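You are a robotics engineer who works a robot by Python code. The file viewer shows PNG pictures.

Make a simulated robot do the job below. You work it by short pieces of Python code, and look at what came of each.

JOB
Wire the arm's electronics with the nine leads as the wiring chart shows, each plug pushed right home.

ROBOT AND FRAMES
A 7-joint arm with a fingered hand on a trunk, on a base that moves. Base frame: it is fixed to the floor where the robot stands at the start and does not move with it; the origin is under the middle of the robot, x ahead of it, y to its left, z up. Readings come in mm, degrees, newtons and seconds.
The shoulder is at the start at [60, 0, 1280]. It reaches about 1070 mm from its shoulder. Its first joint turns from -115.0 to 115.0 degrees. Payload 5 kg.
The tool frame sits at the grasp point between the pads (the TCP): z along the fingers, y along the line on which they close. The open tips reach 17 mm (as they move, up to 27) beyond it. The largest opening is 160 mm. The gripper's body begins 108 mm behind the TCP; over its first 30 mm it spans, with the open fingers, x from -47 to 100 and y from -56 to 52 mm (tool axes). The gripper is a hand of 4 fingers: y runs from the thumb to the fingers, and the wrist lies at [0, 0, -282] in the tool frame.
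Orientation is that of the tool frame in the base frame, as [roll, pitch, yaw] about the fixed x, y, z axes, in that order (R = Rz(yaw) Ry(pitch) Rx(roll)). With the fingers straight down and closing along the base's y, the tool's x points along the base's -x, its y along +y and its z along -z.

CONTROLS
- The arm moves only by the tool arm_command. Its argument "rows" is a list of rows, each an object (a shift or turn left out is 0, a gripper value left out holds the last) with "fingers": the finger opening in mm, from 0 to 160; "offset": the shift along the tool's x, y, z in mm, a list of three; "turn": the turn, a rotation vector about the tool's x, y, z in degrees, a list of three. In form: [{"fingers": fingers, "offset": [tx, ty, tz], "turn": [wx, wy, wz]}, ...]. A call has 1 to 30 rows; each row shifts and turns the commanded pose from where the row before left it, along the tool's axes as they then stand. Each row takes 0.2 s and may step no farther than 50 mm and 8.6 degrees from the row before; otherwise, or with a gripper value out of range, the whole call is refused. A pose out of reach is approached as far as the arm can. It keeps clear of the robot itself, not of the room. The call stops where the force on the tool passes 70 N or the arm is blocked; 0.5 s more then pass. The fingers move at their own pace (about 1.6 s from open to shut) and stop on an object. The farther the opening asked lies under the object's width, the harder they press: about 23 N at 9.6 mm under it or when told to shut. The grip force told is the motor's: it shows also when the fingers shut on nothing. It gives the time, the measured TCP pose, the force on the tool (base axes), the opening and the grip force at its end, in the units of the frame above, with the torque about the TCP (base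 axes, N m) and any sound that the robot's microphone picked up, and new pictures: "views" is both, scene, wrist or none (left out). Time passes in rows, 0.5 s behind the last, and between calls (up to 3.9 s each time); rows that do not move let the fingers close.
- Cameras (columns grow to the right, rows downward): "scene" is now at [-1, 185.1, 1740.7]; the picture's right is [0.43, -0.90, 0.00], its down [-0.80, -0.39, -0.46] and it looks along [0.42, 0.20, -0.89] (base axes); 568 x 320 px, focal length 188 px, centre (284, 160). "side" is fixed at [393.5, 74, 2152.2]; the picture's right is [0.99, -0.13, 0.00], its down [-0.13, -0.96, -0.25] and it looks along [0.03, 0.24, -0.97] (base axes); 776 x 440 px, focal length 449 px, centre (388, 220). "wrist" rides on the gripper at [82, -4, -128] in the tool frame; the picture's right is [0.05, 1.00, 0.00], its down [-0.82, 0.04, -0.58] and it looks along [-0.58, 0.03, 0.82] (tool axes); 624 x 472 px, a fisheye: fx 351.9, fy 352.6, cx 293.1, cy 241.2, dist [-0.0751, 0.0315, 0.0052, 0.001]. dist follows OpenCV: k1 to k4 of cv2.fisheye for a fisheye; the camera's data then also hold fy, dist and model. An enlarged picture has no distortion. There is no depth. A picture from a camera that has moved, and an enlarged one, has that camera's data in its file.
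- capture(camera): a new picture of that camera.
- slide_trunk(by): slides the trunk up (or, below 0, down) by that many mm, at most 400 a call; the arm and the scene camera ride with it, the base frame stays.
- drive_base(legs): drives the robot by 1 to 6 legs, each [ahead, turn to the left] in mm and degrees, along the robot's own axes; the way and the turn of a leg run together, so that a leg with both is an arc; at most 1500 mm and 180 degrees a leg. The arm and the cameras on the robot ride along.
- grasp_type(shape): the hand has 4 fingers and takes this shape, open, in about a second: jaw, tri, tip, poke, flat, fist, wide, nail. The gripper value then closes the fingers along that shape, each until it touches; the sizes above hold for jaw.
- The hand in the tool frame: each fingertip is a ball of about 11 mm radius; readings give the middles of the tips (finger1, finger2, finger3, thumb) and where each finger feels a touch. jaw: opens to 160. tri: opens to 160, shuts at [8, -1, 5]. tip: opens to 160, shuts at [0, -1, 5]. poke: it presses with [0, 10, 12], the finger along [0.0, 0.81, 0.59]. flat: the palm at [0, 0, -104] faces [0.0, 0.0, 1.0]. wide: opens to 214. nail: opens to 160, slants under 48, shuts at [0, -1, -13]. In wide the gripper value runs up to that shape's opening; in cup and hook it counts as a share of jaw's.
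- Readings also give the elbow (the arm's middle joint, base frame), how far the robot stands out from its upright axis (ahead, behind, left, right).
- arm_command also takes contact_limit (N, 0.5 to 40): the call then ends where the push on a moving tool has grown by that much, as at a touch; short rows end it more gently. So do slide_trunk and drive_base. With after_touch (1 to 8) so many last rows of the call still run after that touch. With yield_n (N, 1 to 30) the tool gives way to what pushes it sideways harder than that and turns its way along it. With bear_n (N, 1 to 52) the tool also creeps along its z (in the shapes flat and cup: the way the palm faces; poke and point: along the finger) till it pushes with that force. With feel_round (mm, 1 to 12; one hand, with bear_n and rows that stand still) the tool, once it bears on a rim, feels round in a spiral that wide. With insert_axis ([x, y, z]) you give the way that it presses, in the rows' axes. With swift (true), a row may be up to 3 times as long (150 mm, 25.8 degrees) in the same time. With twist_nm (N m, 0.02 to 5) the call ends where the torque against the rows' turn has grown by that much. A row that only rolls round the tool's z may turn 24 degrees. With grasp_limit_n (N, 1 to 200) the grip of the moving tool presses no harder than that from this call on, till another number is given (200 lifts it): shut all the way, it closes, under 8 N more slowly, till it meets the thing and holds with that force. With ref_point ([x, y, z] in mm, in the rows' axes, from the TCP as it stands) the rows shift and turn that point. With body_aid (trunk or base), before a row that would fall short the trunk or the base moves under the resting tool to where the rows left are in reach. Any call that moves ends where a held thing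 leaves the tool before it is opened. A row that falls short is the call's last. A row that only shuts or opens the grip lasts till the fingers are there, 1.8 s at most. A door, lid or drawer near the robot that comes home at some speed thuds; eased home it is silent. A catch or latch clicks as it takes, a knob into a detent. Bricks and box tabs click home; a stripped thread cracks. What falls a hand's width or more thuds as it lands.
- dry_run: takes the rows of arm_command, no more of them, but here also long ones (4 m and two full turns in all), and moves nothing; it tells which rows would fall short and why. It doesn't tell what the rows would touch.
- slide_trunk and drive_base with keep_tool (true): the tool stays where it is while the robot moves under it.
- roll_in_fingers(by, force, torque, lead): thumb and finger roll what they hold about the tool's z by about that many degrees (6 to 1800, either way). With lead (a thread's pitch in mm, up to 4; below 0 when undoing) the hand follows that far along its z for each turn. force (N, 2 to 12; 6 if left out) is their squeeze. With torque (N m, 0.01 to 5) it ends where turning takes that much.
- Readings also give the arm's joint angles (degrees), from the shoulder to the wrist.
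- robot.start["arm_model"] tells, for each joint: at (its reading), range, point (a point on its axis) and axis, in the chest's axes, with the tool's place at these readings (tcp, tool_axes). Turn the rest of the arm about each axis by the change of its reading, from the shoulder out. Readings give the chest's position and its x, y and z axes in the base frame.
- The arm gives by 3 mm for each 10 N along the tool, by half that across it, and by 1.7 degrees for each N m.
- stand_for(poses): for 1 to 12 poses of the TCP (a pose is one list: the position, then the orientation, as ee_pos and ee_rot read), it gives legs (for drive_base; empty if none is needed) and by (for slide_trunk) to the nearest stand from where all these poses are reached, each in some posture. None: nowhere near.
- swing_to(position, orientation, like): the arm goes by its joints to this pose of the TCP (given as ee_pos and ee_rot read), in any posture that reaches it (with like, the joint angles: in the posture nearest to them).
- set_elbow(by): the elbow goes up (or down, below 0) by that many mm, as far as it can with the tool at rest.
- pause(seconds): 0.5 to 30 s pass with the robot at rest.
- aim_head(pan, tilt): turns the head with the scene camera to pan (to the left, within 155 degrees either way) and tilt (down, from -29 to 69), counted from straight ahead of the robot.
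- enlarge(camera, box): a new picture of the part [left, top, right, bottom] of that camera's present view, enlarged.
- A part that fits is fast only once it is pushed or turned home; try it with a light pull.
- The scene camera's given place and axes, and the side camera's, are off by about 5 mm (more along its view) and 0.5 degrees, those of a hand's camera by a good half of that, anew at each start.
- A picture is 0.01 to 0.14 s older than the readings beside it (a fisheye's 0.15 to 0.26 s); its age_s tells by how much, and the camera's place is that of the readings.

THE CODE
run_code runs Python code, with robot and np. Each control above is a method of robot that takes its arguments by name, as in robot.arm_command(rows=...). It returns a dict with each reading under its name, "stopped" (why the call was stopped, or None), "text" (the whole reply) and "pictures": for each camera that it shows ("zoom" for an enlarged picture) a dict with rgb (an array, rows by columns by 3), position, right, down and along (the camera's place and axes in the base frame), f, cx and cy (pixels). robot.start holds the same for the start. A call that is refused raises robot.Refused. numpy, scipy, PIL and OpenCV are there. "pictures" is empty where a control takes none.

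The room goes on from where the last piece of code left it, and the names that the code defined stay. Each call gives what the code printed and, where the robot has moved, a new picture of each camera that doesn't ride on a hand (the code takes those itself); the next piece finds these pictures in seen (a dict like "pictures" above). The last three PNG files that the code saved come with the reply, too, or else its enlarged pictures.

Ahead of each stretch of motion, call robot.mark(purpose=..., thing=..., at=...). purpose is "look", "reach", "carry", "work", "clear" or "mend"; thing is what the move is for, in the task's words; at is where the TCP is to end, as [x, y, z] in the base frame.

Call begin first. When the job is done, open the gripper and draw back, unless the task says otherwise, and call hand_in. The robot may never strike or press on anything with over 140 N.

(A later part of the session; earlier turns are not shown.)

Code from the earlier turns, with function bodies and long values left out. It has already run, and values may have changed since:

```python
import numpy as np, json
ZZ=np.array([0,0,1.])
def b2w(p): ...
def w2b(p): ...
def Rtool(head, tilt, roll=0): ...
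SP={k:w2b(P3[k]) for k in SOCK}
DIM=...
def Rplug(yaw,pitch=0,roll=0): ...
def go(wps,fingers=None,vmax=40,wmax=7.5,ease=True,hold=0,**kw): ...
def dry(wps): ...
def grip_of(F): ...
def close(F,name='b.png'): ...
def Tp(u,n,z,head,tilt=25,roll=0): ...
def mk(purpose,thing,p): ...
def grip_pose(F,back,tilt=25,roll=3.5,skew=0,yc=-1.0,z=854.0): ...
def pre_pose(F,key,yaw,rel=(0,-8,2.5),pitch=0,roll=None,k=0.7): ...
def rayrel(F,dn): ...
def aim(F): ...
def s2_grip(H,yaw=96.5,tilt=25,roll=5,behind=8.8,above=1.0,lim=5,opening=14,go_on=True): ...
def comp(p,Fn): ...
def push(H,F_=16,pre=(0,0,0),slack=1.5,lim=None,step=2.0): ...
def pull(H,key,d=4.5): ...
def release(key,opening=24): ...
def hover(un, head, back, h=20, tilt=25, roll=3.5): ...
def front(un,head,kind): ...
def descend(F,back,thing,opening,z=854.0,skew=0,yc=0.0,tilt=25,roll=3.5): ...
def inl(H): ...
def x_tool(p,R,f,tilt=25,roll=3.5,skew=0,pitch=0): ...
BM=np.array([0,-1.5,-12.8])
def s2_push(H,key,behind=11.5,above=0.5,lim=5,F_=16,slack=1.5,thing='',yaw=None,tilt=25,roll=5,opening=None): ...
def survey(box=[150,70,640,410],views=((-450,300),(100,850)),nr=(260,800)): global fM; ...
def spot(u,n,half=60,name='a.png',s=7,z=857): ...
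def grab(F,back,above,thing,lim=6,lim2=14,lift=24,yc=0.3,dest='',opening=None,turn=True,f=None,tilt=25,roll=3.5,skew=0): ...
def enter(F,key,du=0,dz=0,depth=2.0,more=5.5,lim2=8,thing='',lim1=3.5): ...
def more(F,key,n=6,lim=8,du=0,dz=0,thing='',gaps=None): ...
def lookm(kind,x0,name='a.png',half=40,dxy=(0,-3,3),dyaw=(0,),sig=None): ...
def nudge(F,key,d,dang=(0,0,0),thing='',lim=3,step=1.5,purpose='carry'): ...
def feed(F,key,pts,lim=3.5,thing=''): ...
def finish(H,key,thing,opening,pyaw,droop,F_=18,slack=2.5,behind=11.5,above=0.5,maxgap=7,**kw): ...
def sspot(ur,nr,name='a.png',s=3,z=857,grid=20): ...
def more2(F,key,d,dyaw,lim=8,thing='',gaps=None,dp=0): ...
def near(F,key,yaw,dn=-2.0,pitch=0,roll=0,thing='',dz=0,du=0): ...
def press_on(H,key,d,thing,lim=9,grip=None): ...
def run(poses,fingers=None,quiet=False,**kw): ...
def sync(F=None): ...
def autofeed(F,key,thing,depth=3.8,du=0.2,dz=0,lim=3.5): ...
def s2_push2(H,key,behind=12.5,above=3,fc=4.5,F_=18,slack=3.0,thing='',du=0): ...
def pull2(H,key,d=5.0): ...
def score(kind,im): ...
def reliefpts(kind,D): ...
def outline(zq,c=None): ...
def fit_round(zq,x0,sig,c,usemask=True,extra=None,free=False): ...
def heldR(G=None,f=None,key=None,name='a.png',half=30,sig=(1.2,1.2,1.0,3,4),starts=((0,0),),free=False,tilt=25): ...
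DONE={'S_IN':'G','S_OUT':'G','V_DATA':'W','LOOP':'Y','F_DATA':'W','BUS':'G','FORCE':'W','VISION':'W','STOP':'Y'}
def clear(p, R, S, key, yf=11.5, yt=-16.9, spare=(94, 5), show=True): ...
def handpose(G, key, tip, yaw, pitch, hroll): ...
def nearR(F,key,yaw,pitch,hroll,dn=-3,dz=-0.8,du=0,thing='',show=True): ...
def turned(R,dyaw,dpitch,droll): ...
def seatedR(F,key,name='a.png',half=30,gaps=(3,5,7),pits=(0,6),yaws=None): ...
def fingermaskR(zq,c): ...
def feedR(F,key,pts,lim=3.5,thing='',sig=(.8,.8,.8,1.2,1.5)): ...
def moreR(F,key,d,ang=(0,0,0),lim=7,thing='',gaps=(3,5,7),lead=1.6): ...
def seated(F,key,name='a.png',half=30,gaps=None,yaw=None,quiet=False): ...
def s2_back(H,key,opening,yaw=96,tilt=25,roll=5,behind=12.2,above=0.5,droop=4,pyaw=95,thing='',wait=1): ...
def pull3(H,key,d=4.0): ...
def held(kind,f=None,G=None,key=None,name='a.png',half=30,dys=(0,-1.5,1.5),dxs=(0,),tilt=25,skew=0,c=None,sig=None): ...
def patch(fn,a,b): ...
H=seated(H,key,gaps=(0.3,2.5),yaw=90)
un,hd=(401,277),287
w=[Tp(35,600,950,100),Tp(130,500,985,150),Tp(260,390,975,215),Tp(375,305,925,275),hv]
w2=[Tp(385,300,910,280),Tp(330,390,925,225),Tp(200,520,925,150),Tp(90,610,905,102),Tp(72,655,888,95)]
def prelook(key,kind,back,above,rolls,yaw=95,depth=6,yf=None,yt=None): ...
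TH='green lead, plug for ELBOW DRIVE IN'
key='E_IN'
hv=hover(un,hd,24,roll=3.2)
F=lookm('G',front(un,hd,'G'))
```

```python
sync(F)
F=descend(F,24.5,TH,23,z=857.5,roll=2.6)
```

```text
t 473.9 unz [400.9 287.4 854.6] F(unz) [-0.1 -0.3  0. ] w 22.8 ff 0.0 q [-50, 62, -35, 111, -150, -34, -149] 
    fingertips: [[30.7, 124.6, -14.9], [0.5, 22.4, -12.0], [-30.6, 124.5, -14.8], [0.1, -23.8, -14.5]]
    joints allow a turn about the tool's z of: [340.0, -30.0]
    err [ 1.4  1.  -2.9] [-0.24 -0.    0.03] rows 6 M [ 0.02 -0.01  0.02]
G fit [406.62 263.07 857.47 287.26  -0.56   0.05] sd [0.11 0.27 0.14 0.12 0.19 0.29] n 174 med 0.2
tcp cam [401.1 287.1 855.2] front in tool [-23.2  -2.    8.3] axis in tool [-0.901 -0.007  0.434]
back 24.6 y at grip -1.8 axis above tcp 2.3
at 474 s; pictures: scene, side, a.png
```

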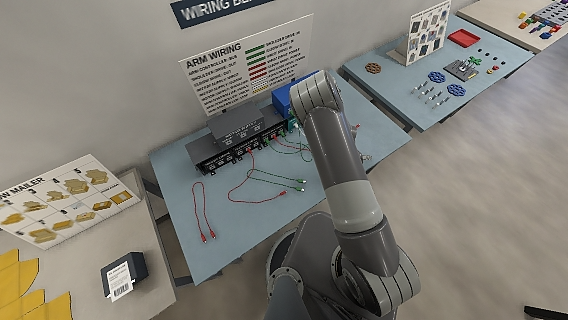

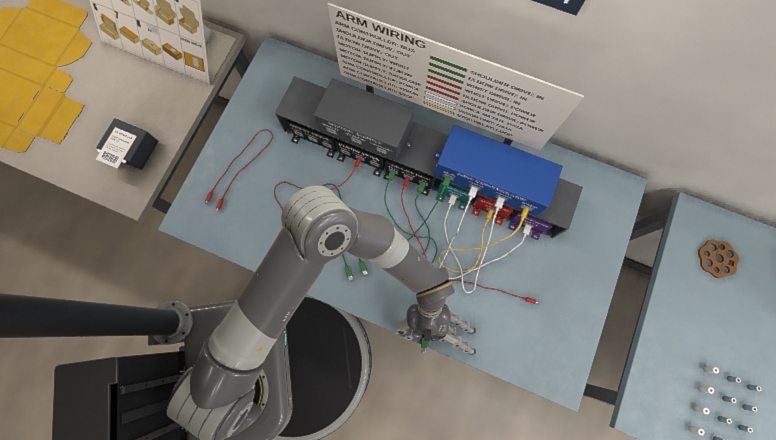

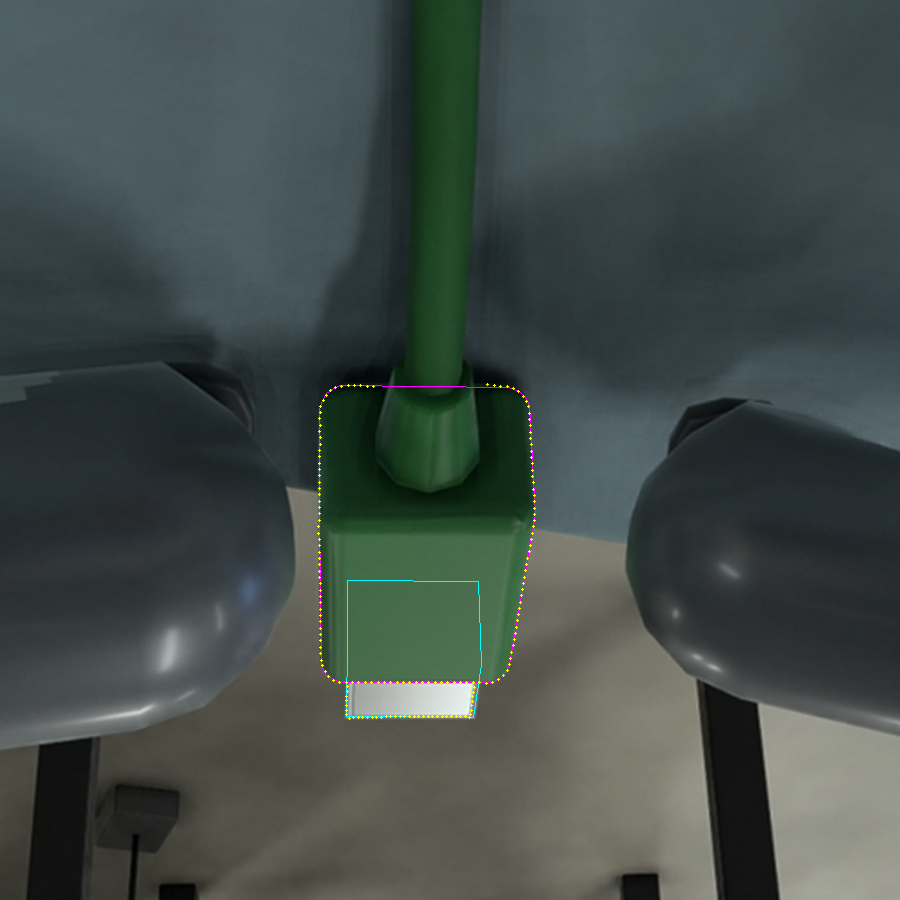

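```python
F=grab(F,24.5,0.6,TH,lim=6,lim2=14,roll=2.6,yc=0)
```

```text
shift [-1.7 -0.6  1.7]
down [400.1 287.7 856.3] [-0.8  0.2  0.1] None None
shut 8.2 6.6 [[30.1, 115.5, -7.9], [0.6, 14.2, -11.6], [-30.5, 104.5, 1.7], [0.4, -18.1, -14.2]] [[33.5, 116.1, -0.1], [-3.6, 6.2, -3.2], None, [-1.5, -10.0, -3.1]]
t 478.4 unz [398.9 287.  880.6] F(unz) [-0.7 -0.  -0.9] w 6.2 ff 14.1 q [-52, 59, -37, 113, -151, -36, -149] 
    fingertips: [[30.5, 101.9, 2.2], [0.1, 12.8, -10.4], [-30.3, 94.8, 5.5], [0.4, -18.1, -14.2]]
    touch: [-, [-3.5, 6.4, -1.8], -, [-3.2, -10.0, -1.6]]
    joints allow a turn about the tool's z of: [340.0, -30.0]
    err [ 1.1  1.2 -2.6] [-0.24 -0.   -0.26] rows 3 M [ 0.   -0.02  0.01]
inl 87 x [404.9 259.2 881.2 -74.2  -0.6  -1.4] Lc 9.4 front in tool [-23.9  -2.2  10.6] axis in tool [-0.902 -0.026  0.431]
at 478 s; pictures: scene, side, a.png
```

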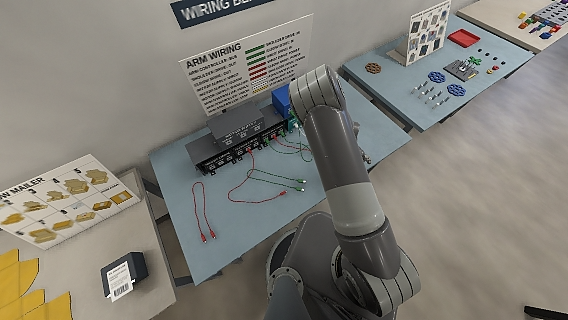

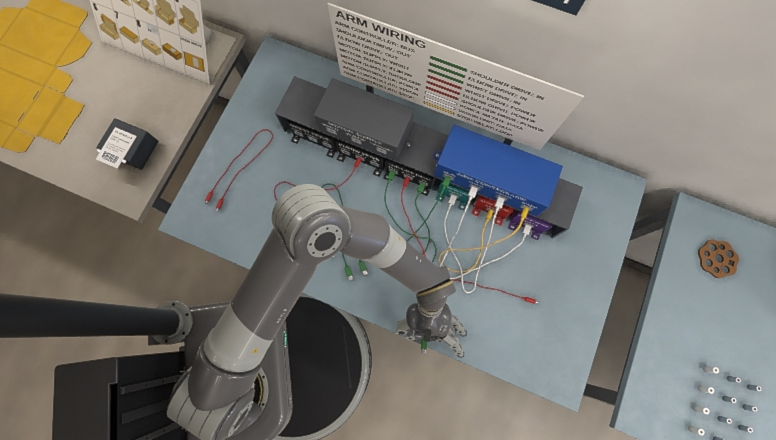

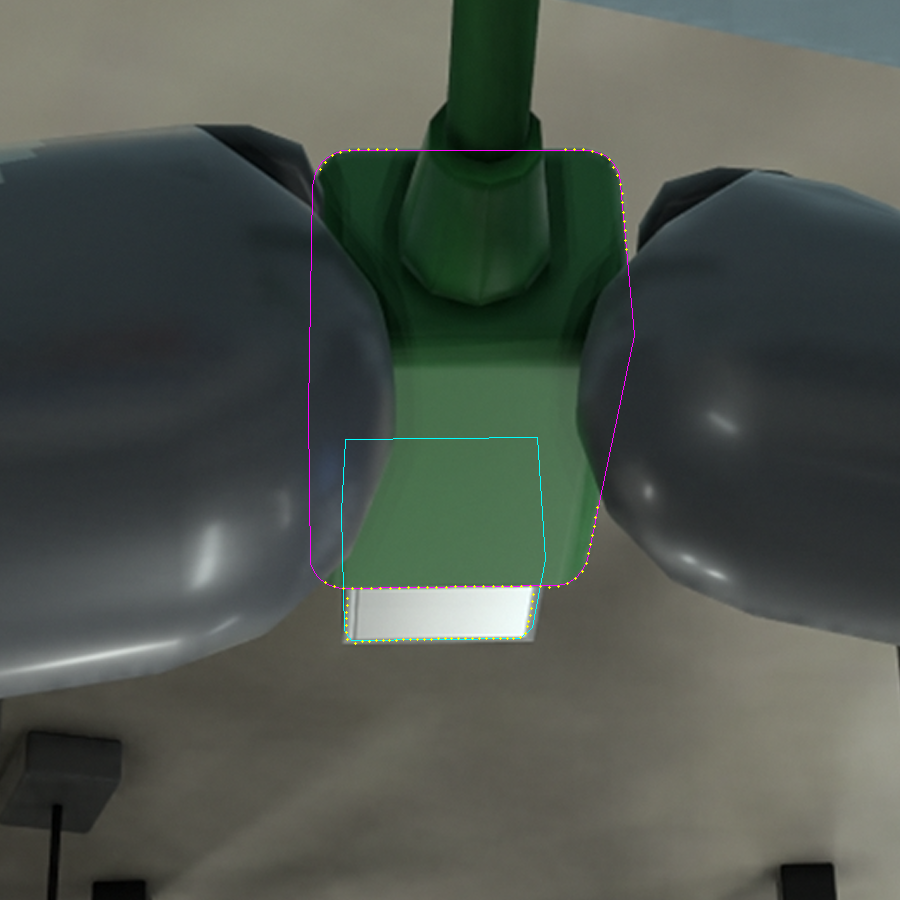

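```python
G=grip_of(F)
t,Rt=pre_pose(F,key,95,(1.5,-11,6),roll=-0.7,k=0.3)
clear(t,Rt,SP[key],key,yf=12.8,yt=-18.1)
w=[Tp(380,298,912,276),Tp(300,335,928,235),Tp(205,430,932,180),Tp(135,540,927,128),Tp(82,618,908,99,roll=3),(t,Rt)]
dry(w)
mk('carry',TH,t); r=go(w,vmax=30,wmax=7,hold=3,fingers=0)
F=held('G',G=G,key=key,dys=(0,1,-1)); close(F); clear(*F['tcp'],F['S'],key,yf=12.8,yt=-18.1)
```

```text
{'thumb': 17.3, 'finger': 27.2, 'spare': 32.5, 'th_cable': 11.4, 'fi_cable': 13.1, 'face': 20.2, 'table': 19.5}
every row is in reach

t 486.4 unz [ 74.9 651.8 888.6] F(unz) [ 0.3 -0.4  0.3] w 5.7 ff 13.9 q [-67, 52, -16, 108, -68, -22, -13] 
    mean force: [-0.08, -0.2, -0.33]
    fingertips: [[30.8, 98.5, 3.8], [0.1, 12.8, -10.4], [-29.8, 93.8, 4.6], [0.4, -18.1, -14.2]]
    touch: [-, [-3.8, 6.4, -2.4], -, [-4.6, -10.0, -1.7]]
    joints allow a turn about the tool's z of: [360.0, -200.0]
    err [ 1.5  3.  -4. ] [ 0.01 -0.13 -0.  ] rows 33 M [ 0.    0.   -0.03]
inl 66 x [ 74.6 678.6 889.6  95.6   0.8  -0.3] Lc 11.3 front in tool [-24.2  -2.3  10.4] axis in tool [-0.908 -0.018  0.418]
socket E_IN [ 70.91 697.02 886.91  13.1    9.09] d [ 0.47 -1.06  0.31] n 55 med 0.23
tip-socket [ 2.51 -6.46  2.84] axis at mouth [1.88 2.94] body gap 18.40 ang [95.6  0.8 -0.3]
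finger3 gap to face 16.0
sight error u,z [ 1.44 -0.51] tip n -6.5
{'thumb': 11.1, 'finger': 22.1, 'spare': 29.5, 'th_cable': 7.1, 'fi_cable': 10.2, 'face': 16.2, 'table': 15.1}
at 486 s; pictures: scene, side, a.png, b.png
```

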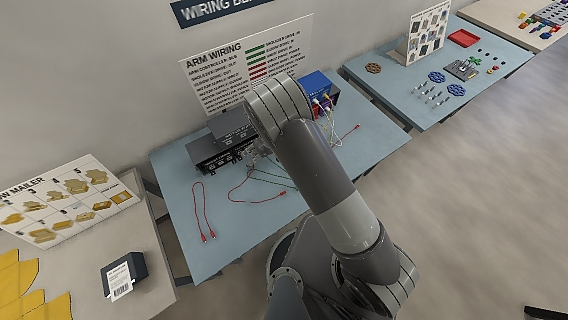

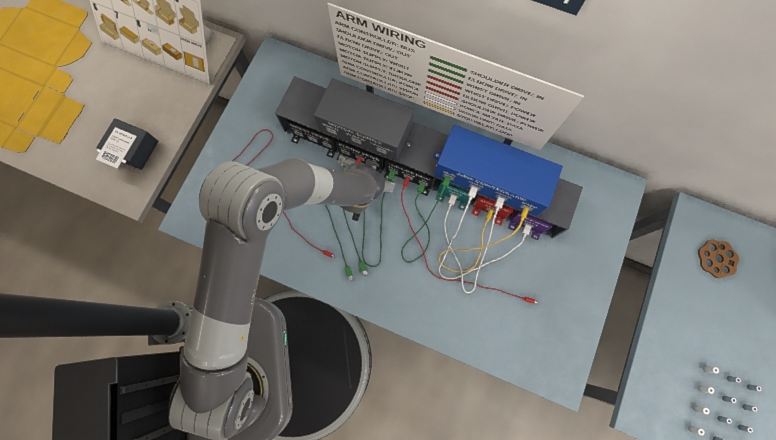

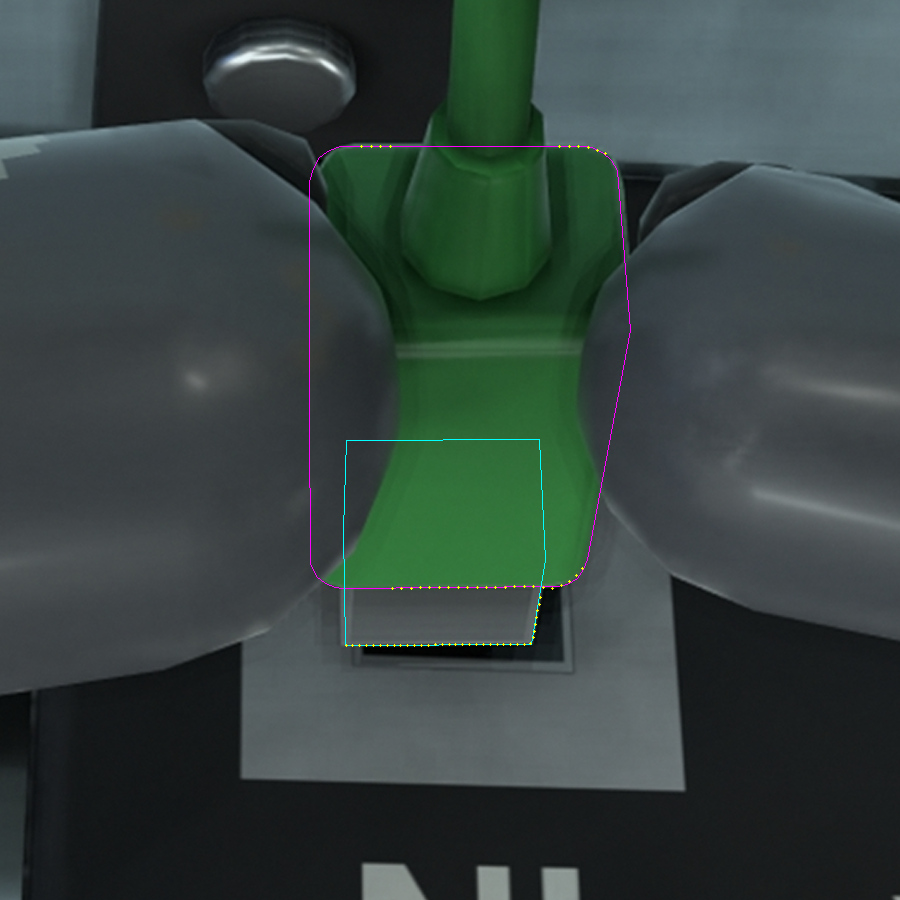

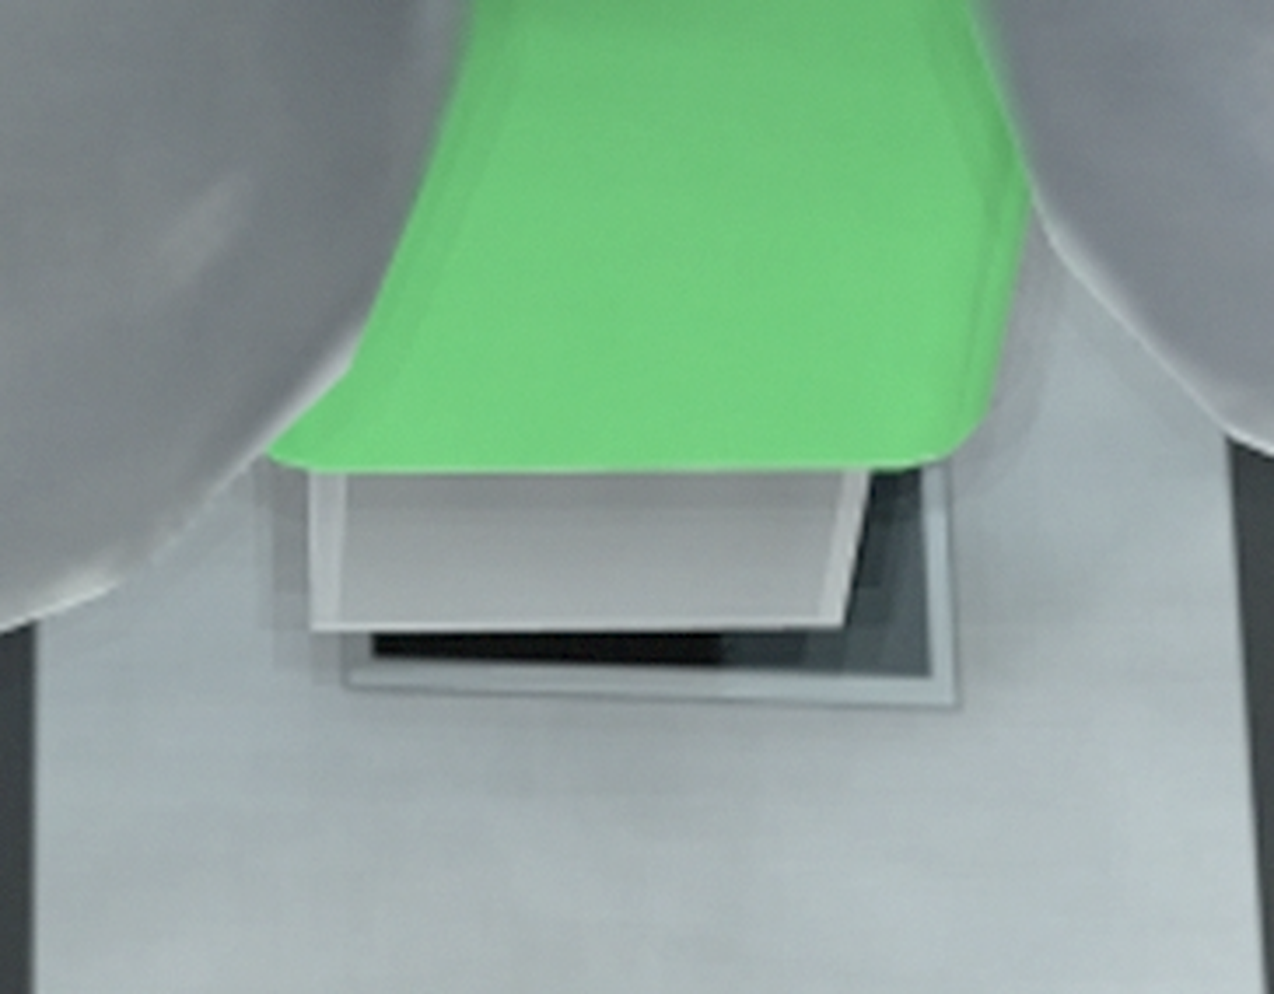

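```python
F=near(F,key,94.5,dn=-3,dz=-1.0,du=0.3,thing=TH); clear(*F['tcp'],F['S'],key,yf=12.8,yt=-18.1)
```

```text
t 487.4 unz [ 72.7 653.9 888.2] F(unz) [-0.5 -0.9  0.4] w 5.7 ff 14.7 q [-66, 52, -15, 107, -73, -21, -8] 
    mean force: [0.22, -0.19, -0.02]
    fingertips: [[30.8, 98.5, 3.8], [0.1, 12.8, -10.4], [-29.8, 93.8, 4.6], [0.4, -18.1, -14.2]]
    touch: [-, [-4.5, 5.3, -1.3], -, [-4.3, -10.6, -1.7]]
    joints allow a turn about the tool's z of: [360.0, -210.0]
    err [ 1.7  1.6 -2.9] [0.13 0.09 0.13] rows 4 M [-0.    0.02  0.  ]
inl 71 x [ 72.  681.1 888.3  94.5  -0.2  -0.1] Lc 11.4 front in tool [-24.2  -2.3  10.5] axis in tool [-0.907 -0.02   0.421]
socket E_IN [ 70.25 696.8  886.83  13.1    9.09] d [-0.18 -1.28  0.23] n 53 med 0.35
tip-socket [ 0.84 -3.73  1.42] axis at mouth [0.54 1.41] body gap 15.70 ang [94.5 -0.2 -0.1]
finger3 gap to face 11.5
sight error u,z [ 0.28 -0.69] tip n -3.7
{'thumb': 9.6, 'finger': 18.2, 'spare': 31.2, 'th_cable': 8.0, 'fi_cable': 8.6, 'face': 11.7, 'table': 15.5}
at 487 s; pictures: scene, side, a.png, b.png
```

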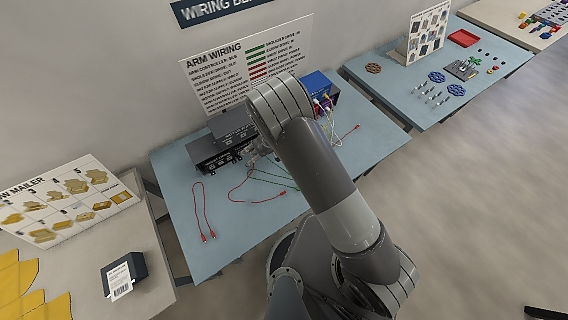

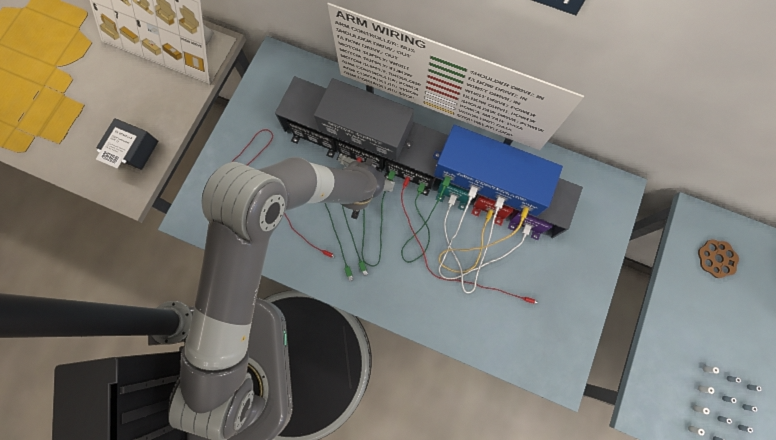

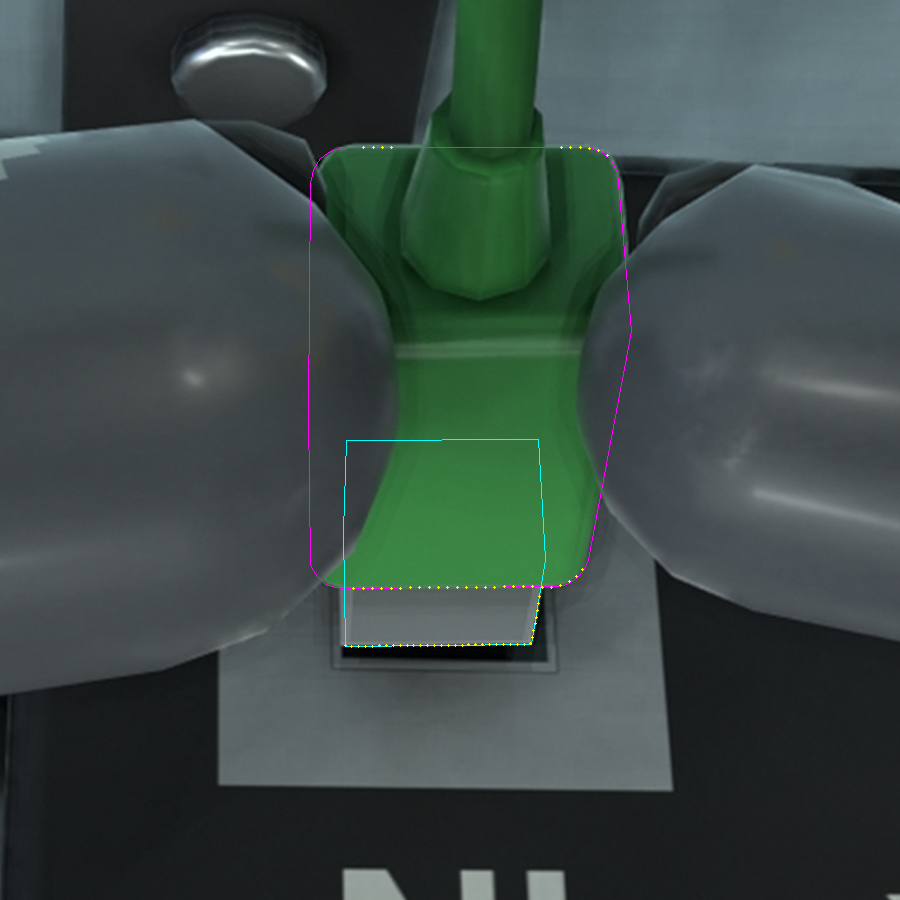

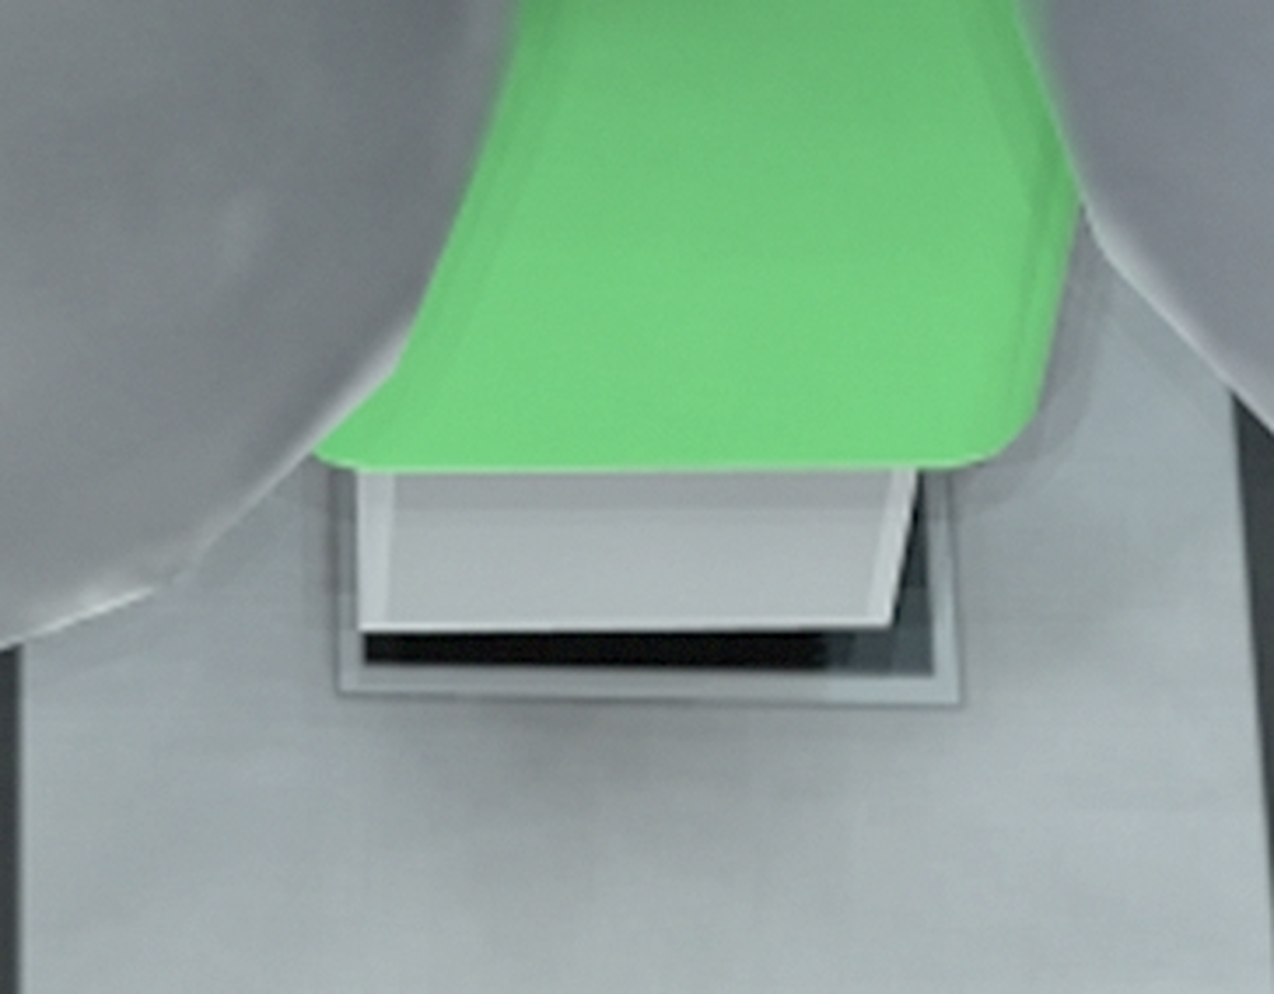

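```python
F=autofeed(F,key,TH,depth=3.8,du=0.25,dz=0); clear(*F['tcp'],F['S'],key,yf=12.8,yt=-18.1)
```

```text
t 489.0 unz [ 71.6 659.7 885.2] F(unz) [-0.2 -2.7  0.4] w 5.7 ff 14.1 q [-66, 53, -14, 106, -75, -20, -6] 
    fingertips: [[30.8, 98.5, 3.8], [0.1, 12.8, -10.4], [-29.8, 93.8, 4.6], [0.4, -18.1, -14.2]]
    touch: [-, [-3.8, 6.0, -1.8], -, [-3.0, -9.5, -2.4]]
    joints allow a turn about the tool's z of: [360.0, -210.0]
    err [ 1.2 -0.1 -4.4] [0.03 0.09 0.23] rows 7 M [-0.01 -0.01  0.01]
inl 63 x [ 71.5 686.3 887.6  95.1   0.3   0.9] Lc 10.7 front in tool [-23.6  -2.2   9. ] axis in tool [-0.91  -0.01   0.414]
socket E_IN [ 70.52 697.9  887.58  13.1    9.1 ] d [ 0.09 -0.18  0.98] n 51 med 0.18
tip-socket [-0.05  0.4   0.12] axis at mouth [-0.02  0.12] body gap 11.56 ang [95.1  0.3  0.9]
finger3 gap to face 6.4
sight error u,z [-0.02  0.07] tip n 0.4
{'thumb': 4.5, 'finger': 12.4, 'spare': 31.3, 'th_cable': 6.6, 'fi_cable': 6.0, 'face': 6.5, 'table': 13.0}
at 489 s; pictures: scene, side, a.png, b.png
```

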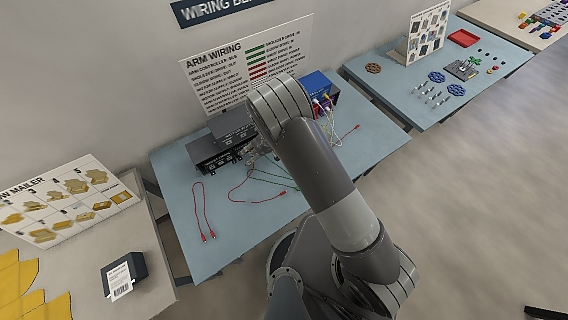

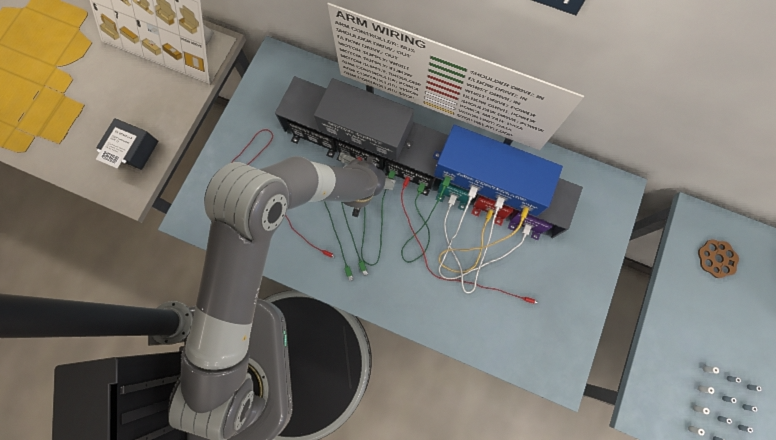

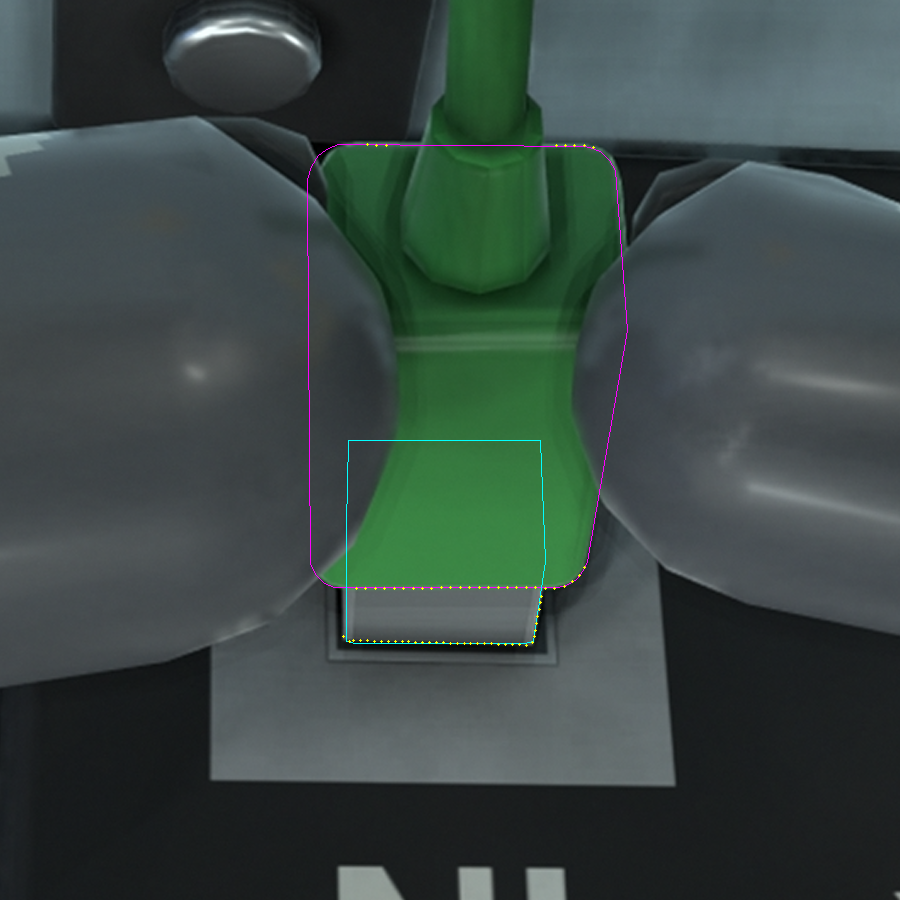

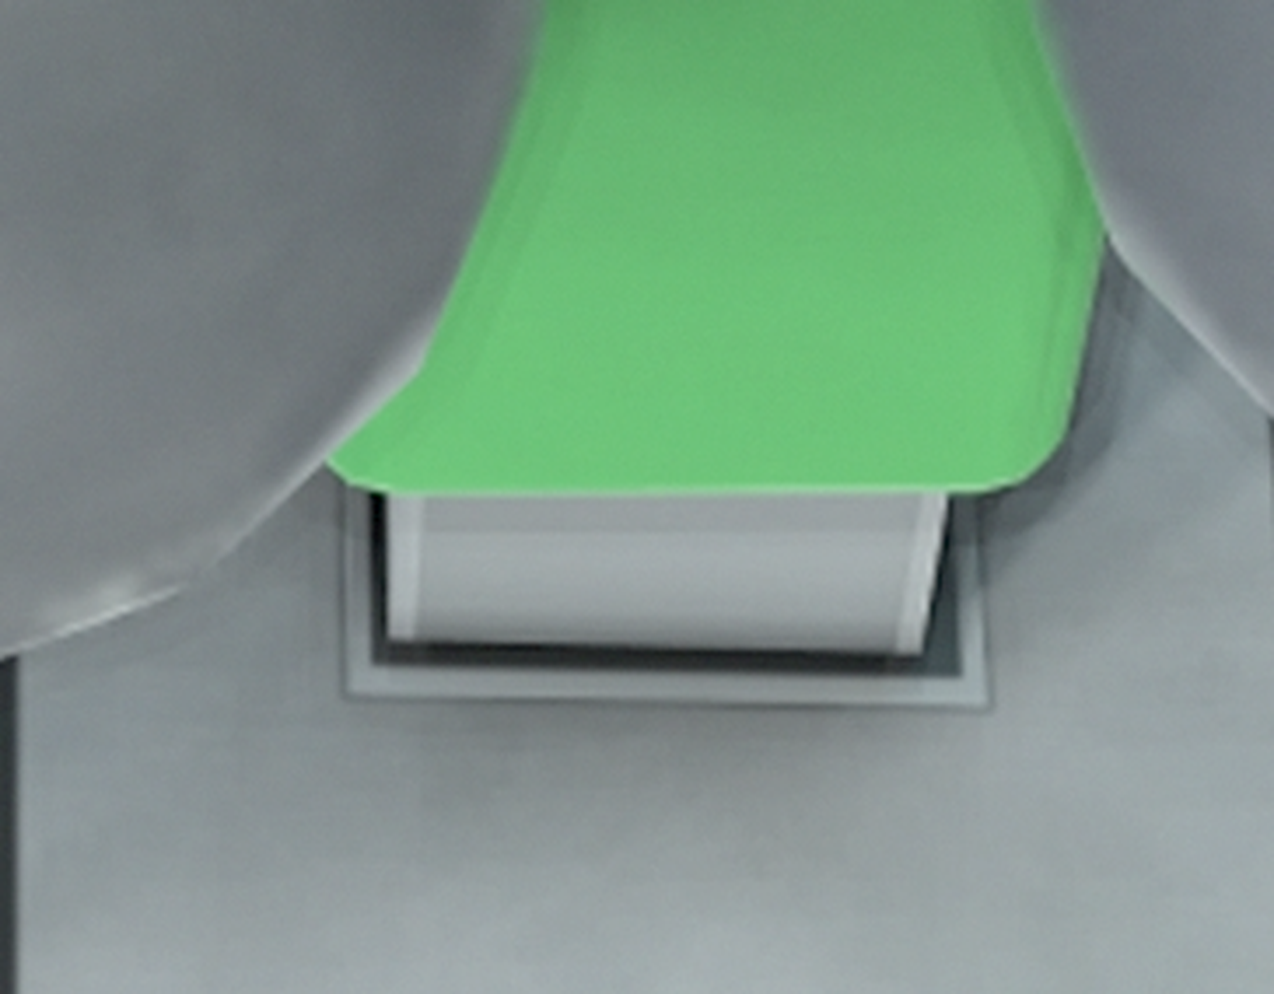

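```python
H=more2(F,key,(0.2,6.5,0.5),0,lim=6.5,thing=TH,gaps=(3,5,7,9)); clear(*H['tcp'],H['S'],key,yf=12.8,yt=-18.1)
```

```text
t 490.4 unz [ 72.3 664.8 885.9] F(unz) [-1.  -8.2  0.7] w 5.7 ff 14.5 q [-66, 53, -14, 105, -77, -20, -4] 
    fingertips: [[30.8, 98.5, 3.8], [0.1, 12.8, -10.4], [-29.8, 93.8, 4.6], [0.4, -18.1, -14.2]]
    touch: [-, [-5.0, 5.7, -2.5], -, [-3.1, -10.2, -2.5]]
    joints allow a turn about the tool's z of: [360.0, -210.0]
    err [ 1.7 -1.5 -4.2] [-0.07  0.08  0.23] rows 6 M [0.02 0.01 0.05]
inliers 33 front in tool [-24.2  -1.9   9.7] rear in tool [ 1.4 -1.8 -1.5]
tip-socket [-0.48  5.97  0.03] axis at mouth [ 0.09 -0.08] body gap 5.97 ang [95.4  1.1  0.4]
finger3 gap to face 1.7
{'thumb': 1.4, 'finger': 8.7, 'spare': 31.2, 'th_cable': 6.7, 'fi_cable': 6.2, 'face': 1.9, 'table': 13.0}
at 490 s; pictures: scene, side, a.png, b.png
```

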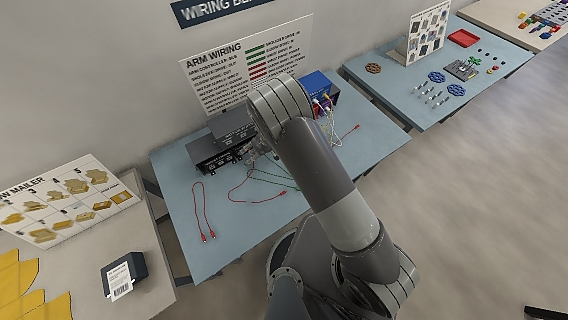

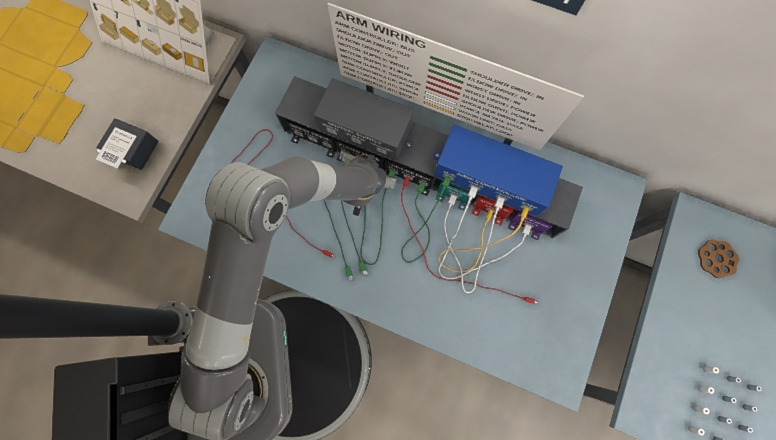

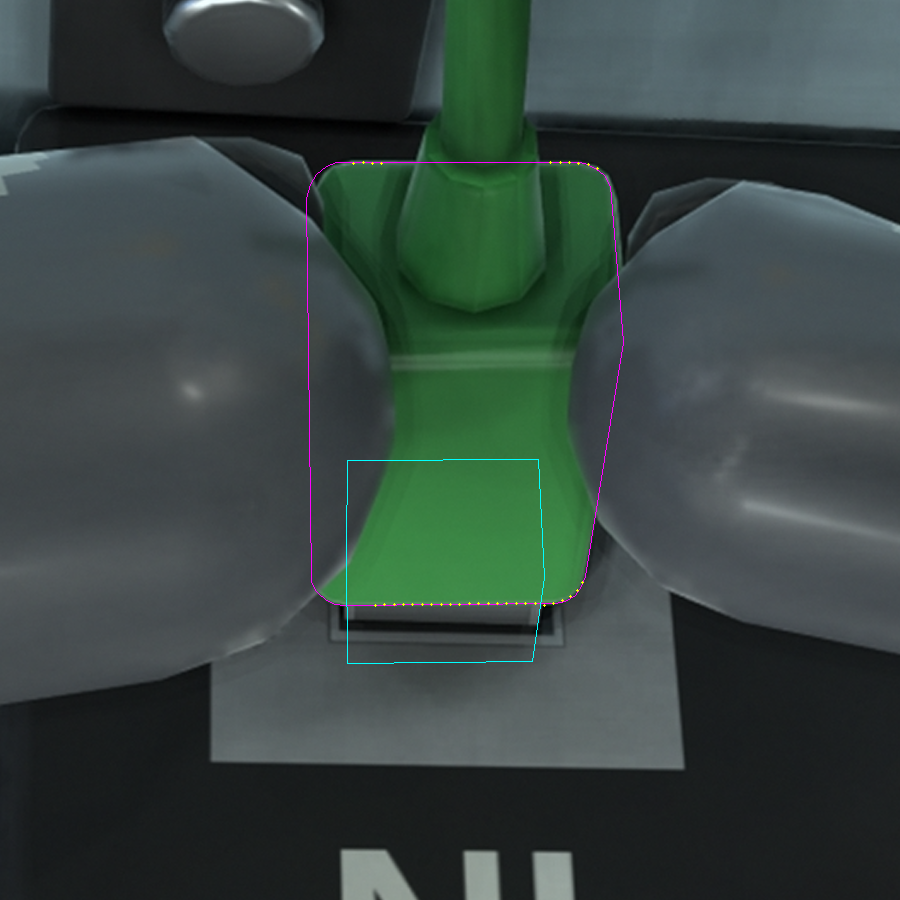

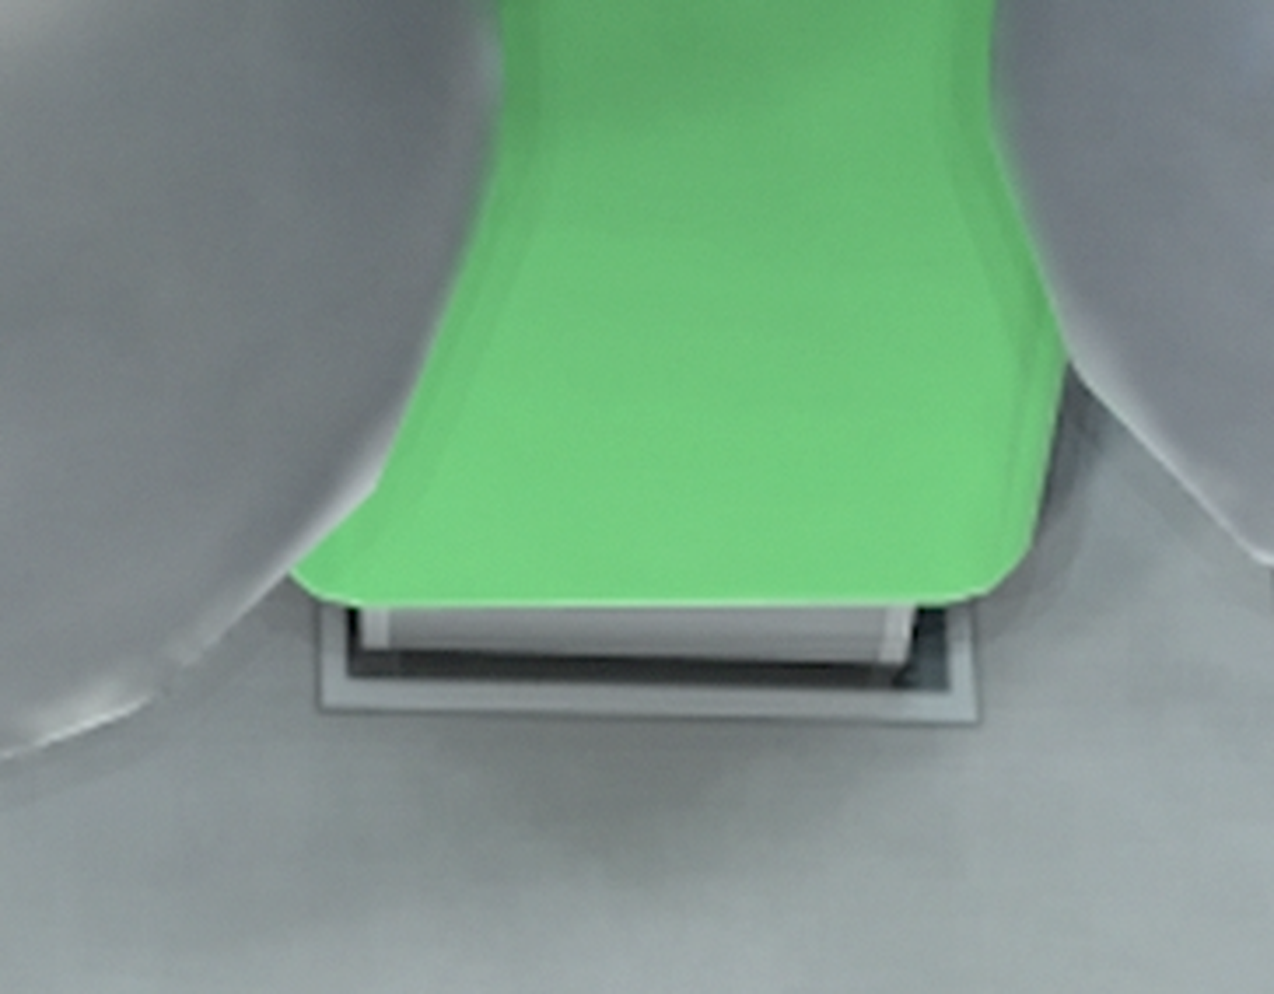

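```python
def s2check(H,key,rolls,yaw=92,behind=13,above=3,op=(19.5,-22.3),cl=(12,-14.5),pyaw=95,tilt=25):
    gap=H['S'][1]-w2b(H['P'])[1]; L=H['D']['L']
    for ro in rolls:
        Rg=Rtool(yaw,tilt,ro); a=w2b(Rplug(pyaw,0.5,0)[:,0]); b=b2w(H['S']-a*(gap+L+behind)); p=b+ZZ*above-Rg@BM
        print('roll',ro,'open',end=' '); clear(p,Rg,H['S'],key,yf=op[0],yt=op[1],spare=(124,-14))
        b=b2w(H['S']-np.array([0,L+behind-3.5,0])); p=b+ZZ*above-Rg@BM
        print('      home',end=' '); clear(p,Rg,H['S'],key,yf=cl[0],yt=cl[1],spare=(122,-13))
s2check(H,key,(-2,0,2)); print(BM)
```

```text
roll -2 open {'thumb': 8.6, 'finger': 10.6, 'spare': 40.7, 'th_cable': 2.0, 'fi_cable': -7.8, 'face': 14.0, 'table': 12.0}
      home {'thumb': 7.7, 'finger': 1.6, 'spare': 43.2, 'th_cable': 11.0, 'fi_cable': -4.8, 'face': 4.2, 'table': 11.6}
roll 0 open {'thumb': 8.4, 'finger': 10.7, 'spare': 42.1, 'th_cable': 0.7, 'fi_cable': -6.4, 'face': 14.0, 'table': 16.4}
      home {'thumb': 7.0, 'finger': 1.8, 'spare': 44.4, 'th_cable': 9.6, 'fi_cable': -3.9, 'face': 4.2, 'table': 15.9}
roll 2 open {'thumb': 8.2, 'finger': 10.9, 'spare': 43.5, 'th_cable': -0.6, 'fi_cable': -4.9, 'face': 14.0, 'table': 20.8}
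      home {'thumb': 6.2, 'finger': 2.1, 'spare': 45.8, 'th_cable': 8.3, 'fi_cable': -2.8, 'face': 4.2, 'table': 20.2}
[  0.   -1.5 -12.8]
at 490 s; pictures: none, as the robot has not moved
```

```python
H=s2_back(H,key,19.5,yaw=92,roll=2,pyaw=95.4,droop=0.5,behind=13,above=3.5,thing=TH)
```

```text
back by [ 1.  -9.3 -7.1]
t 492.0 unz [ 72.4 654.1 878.8] F(unz) [-0.3  0.4  0.2] w 20.1 ff 0.0 q [-69, 54, -16, 107, -66, -18, -11] 
    mean force: [0.2, 0.05, 0.17]
    fingertips: [[29.4, 124.6, -15.1], [-0.4, 20.2, -12.0], [-29.9, 124.5, -14.4], [-0.1, -22.7, -14.4]]
    joints allow a turn about the tool's z of: [350.0, -200.0]
    err [ 0.9 -0.2 -4.3] [-0.19  0.08 -0.01] rows 6 M [0.01 0.02 0.02]
inliers 111 front in tool [-36.9   0.9   8.2] rear in tool [-11.3  -0.5  -2.9]
tip-socket [-0.38  6.44 -0.01] axis at mouth [ 0.17 -0.17] body gap 5.51 ang [94.9  1.4 -0.2]
finger3 gap to face 14.7
at 492 s; pictures: scene, side, a.png, b.png
```

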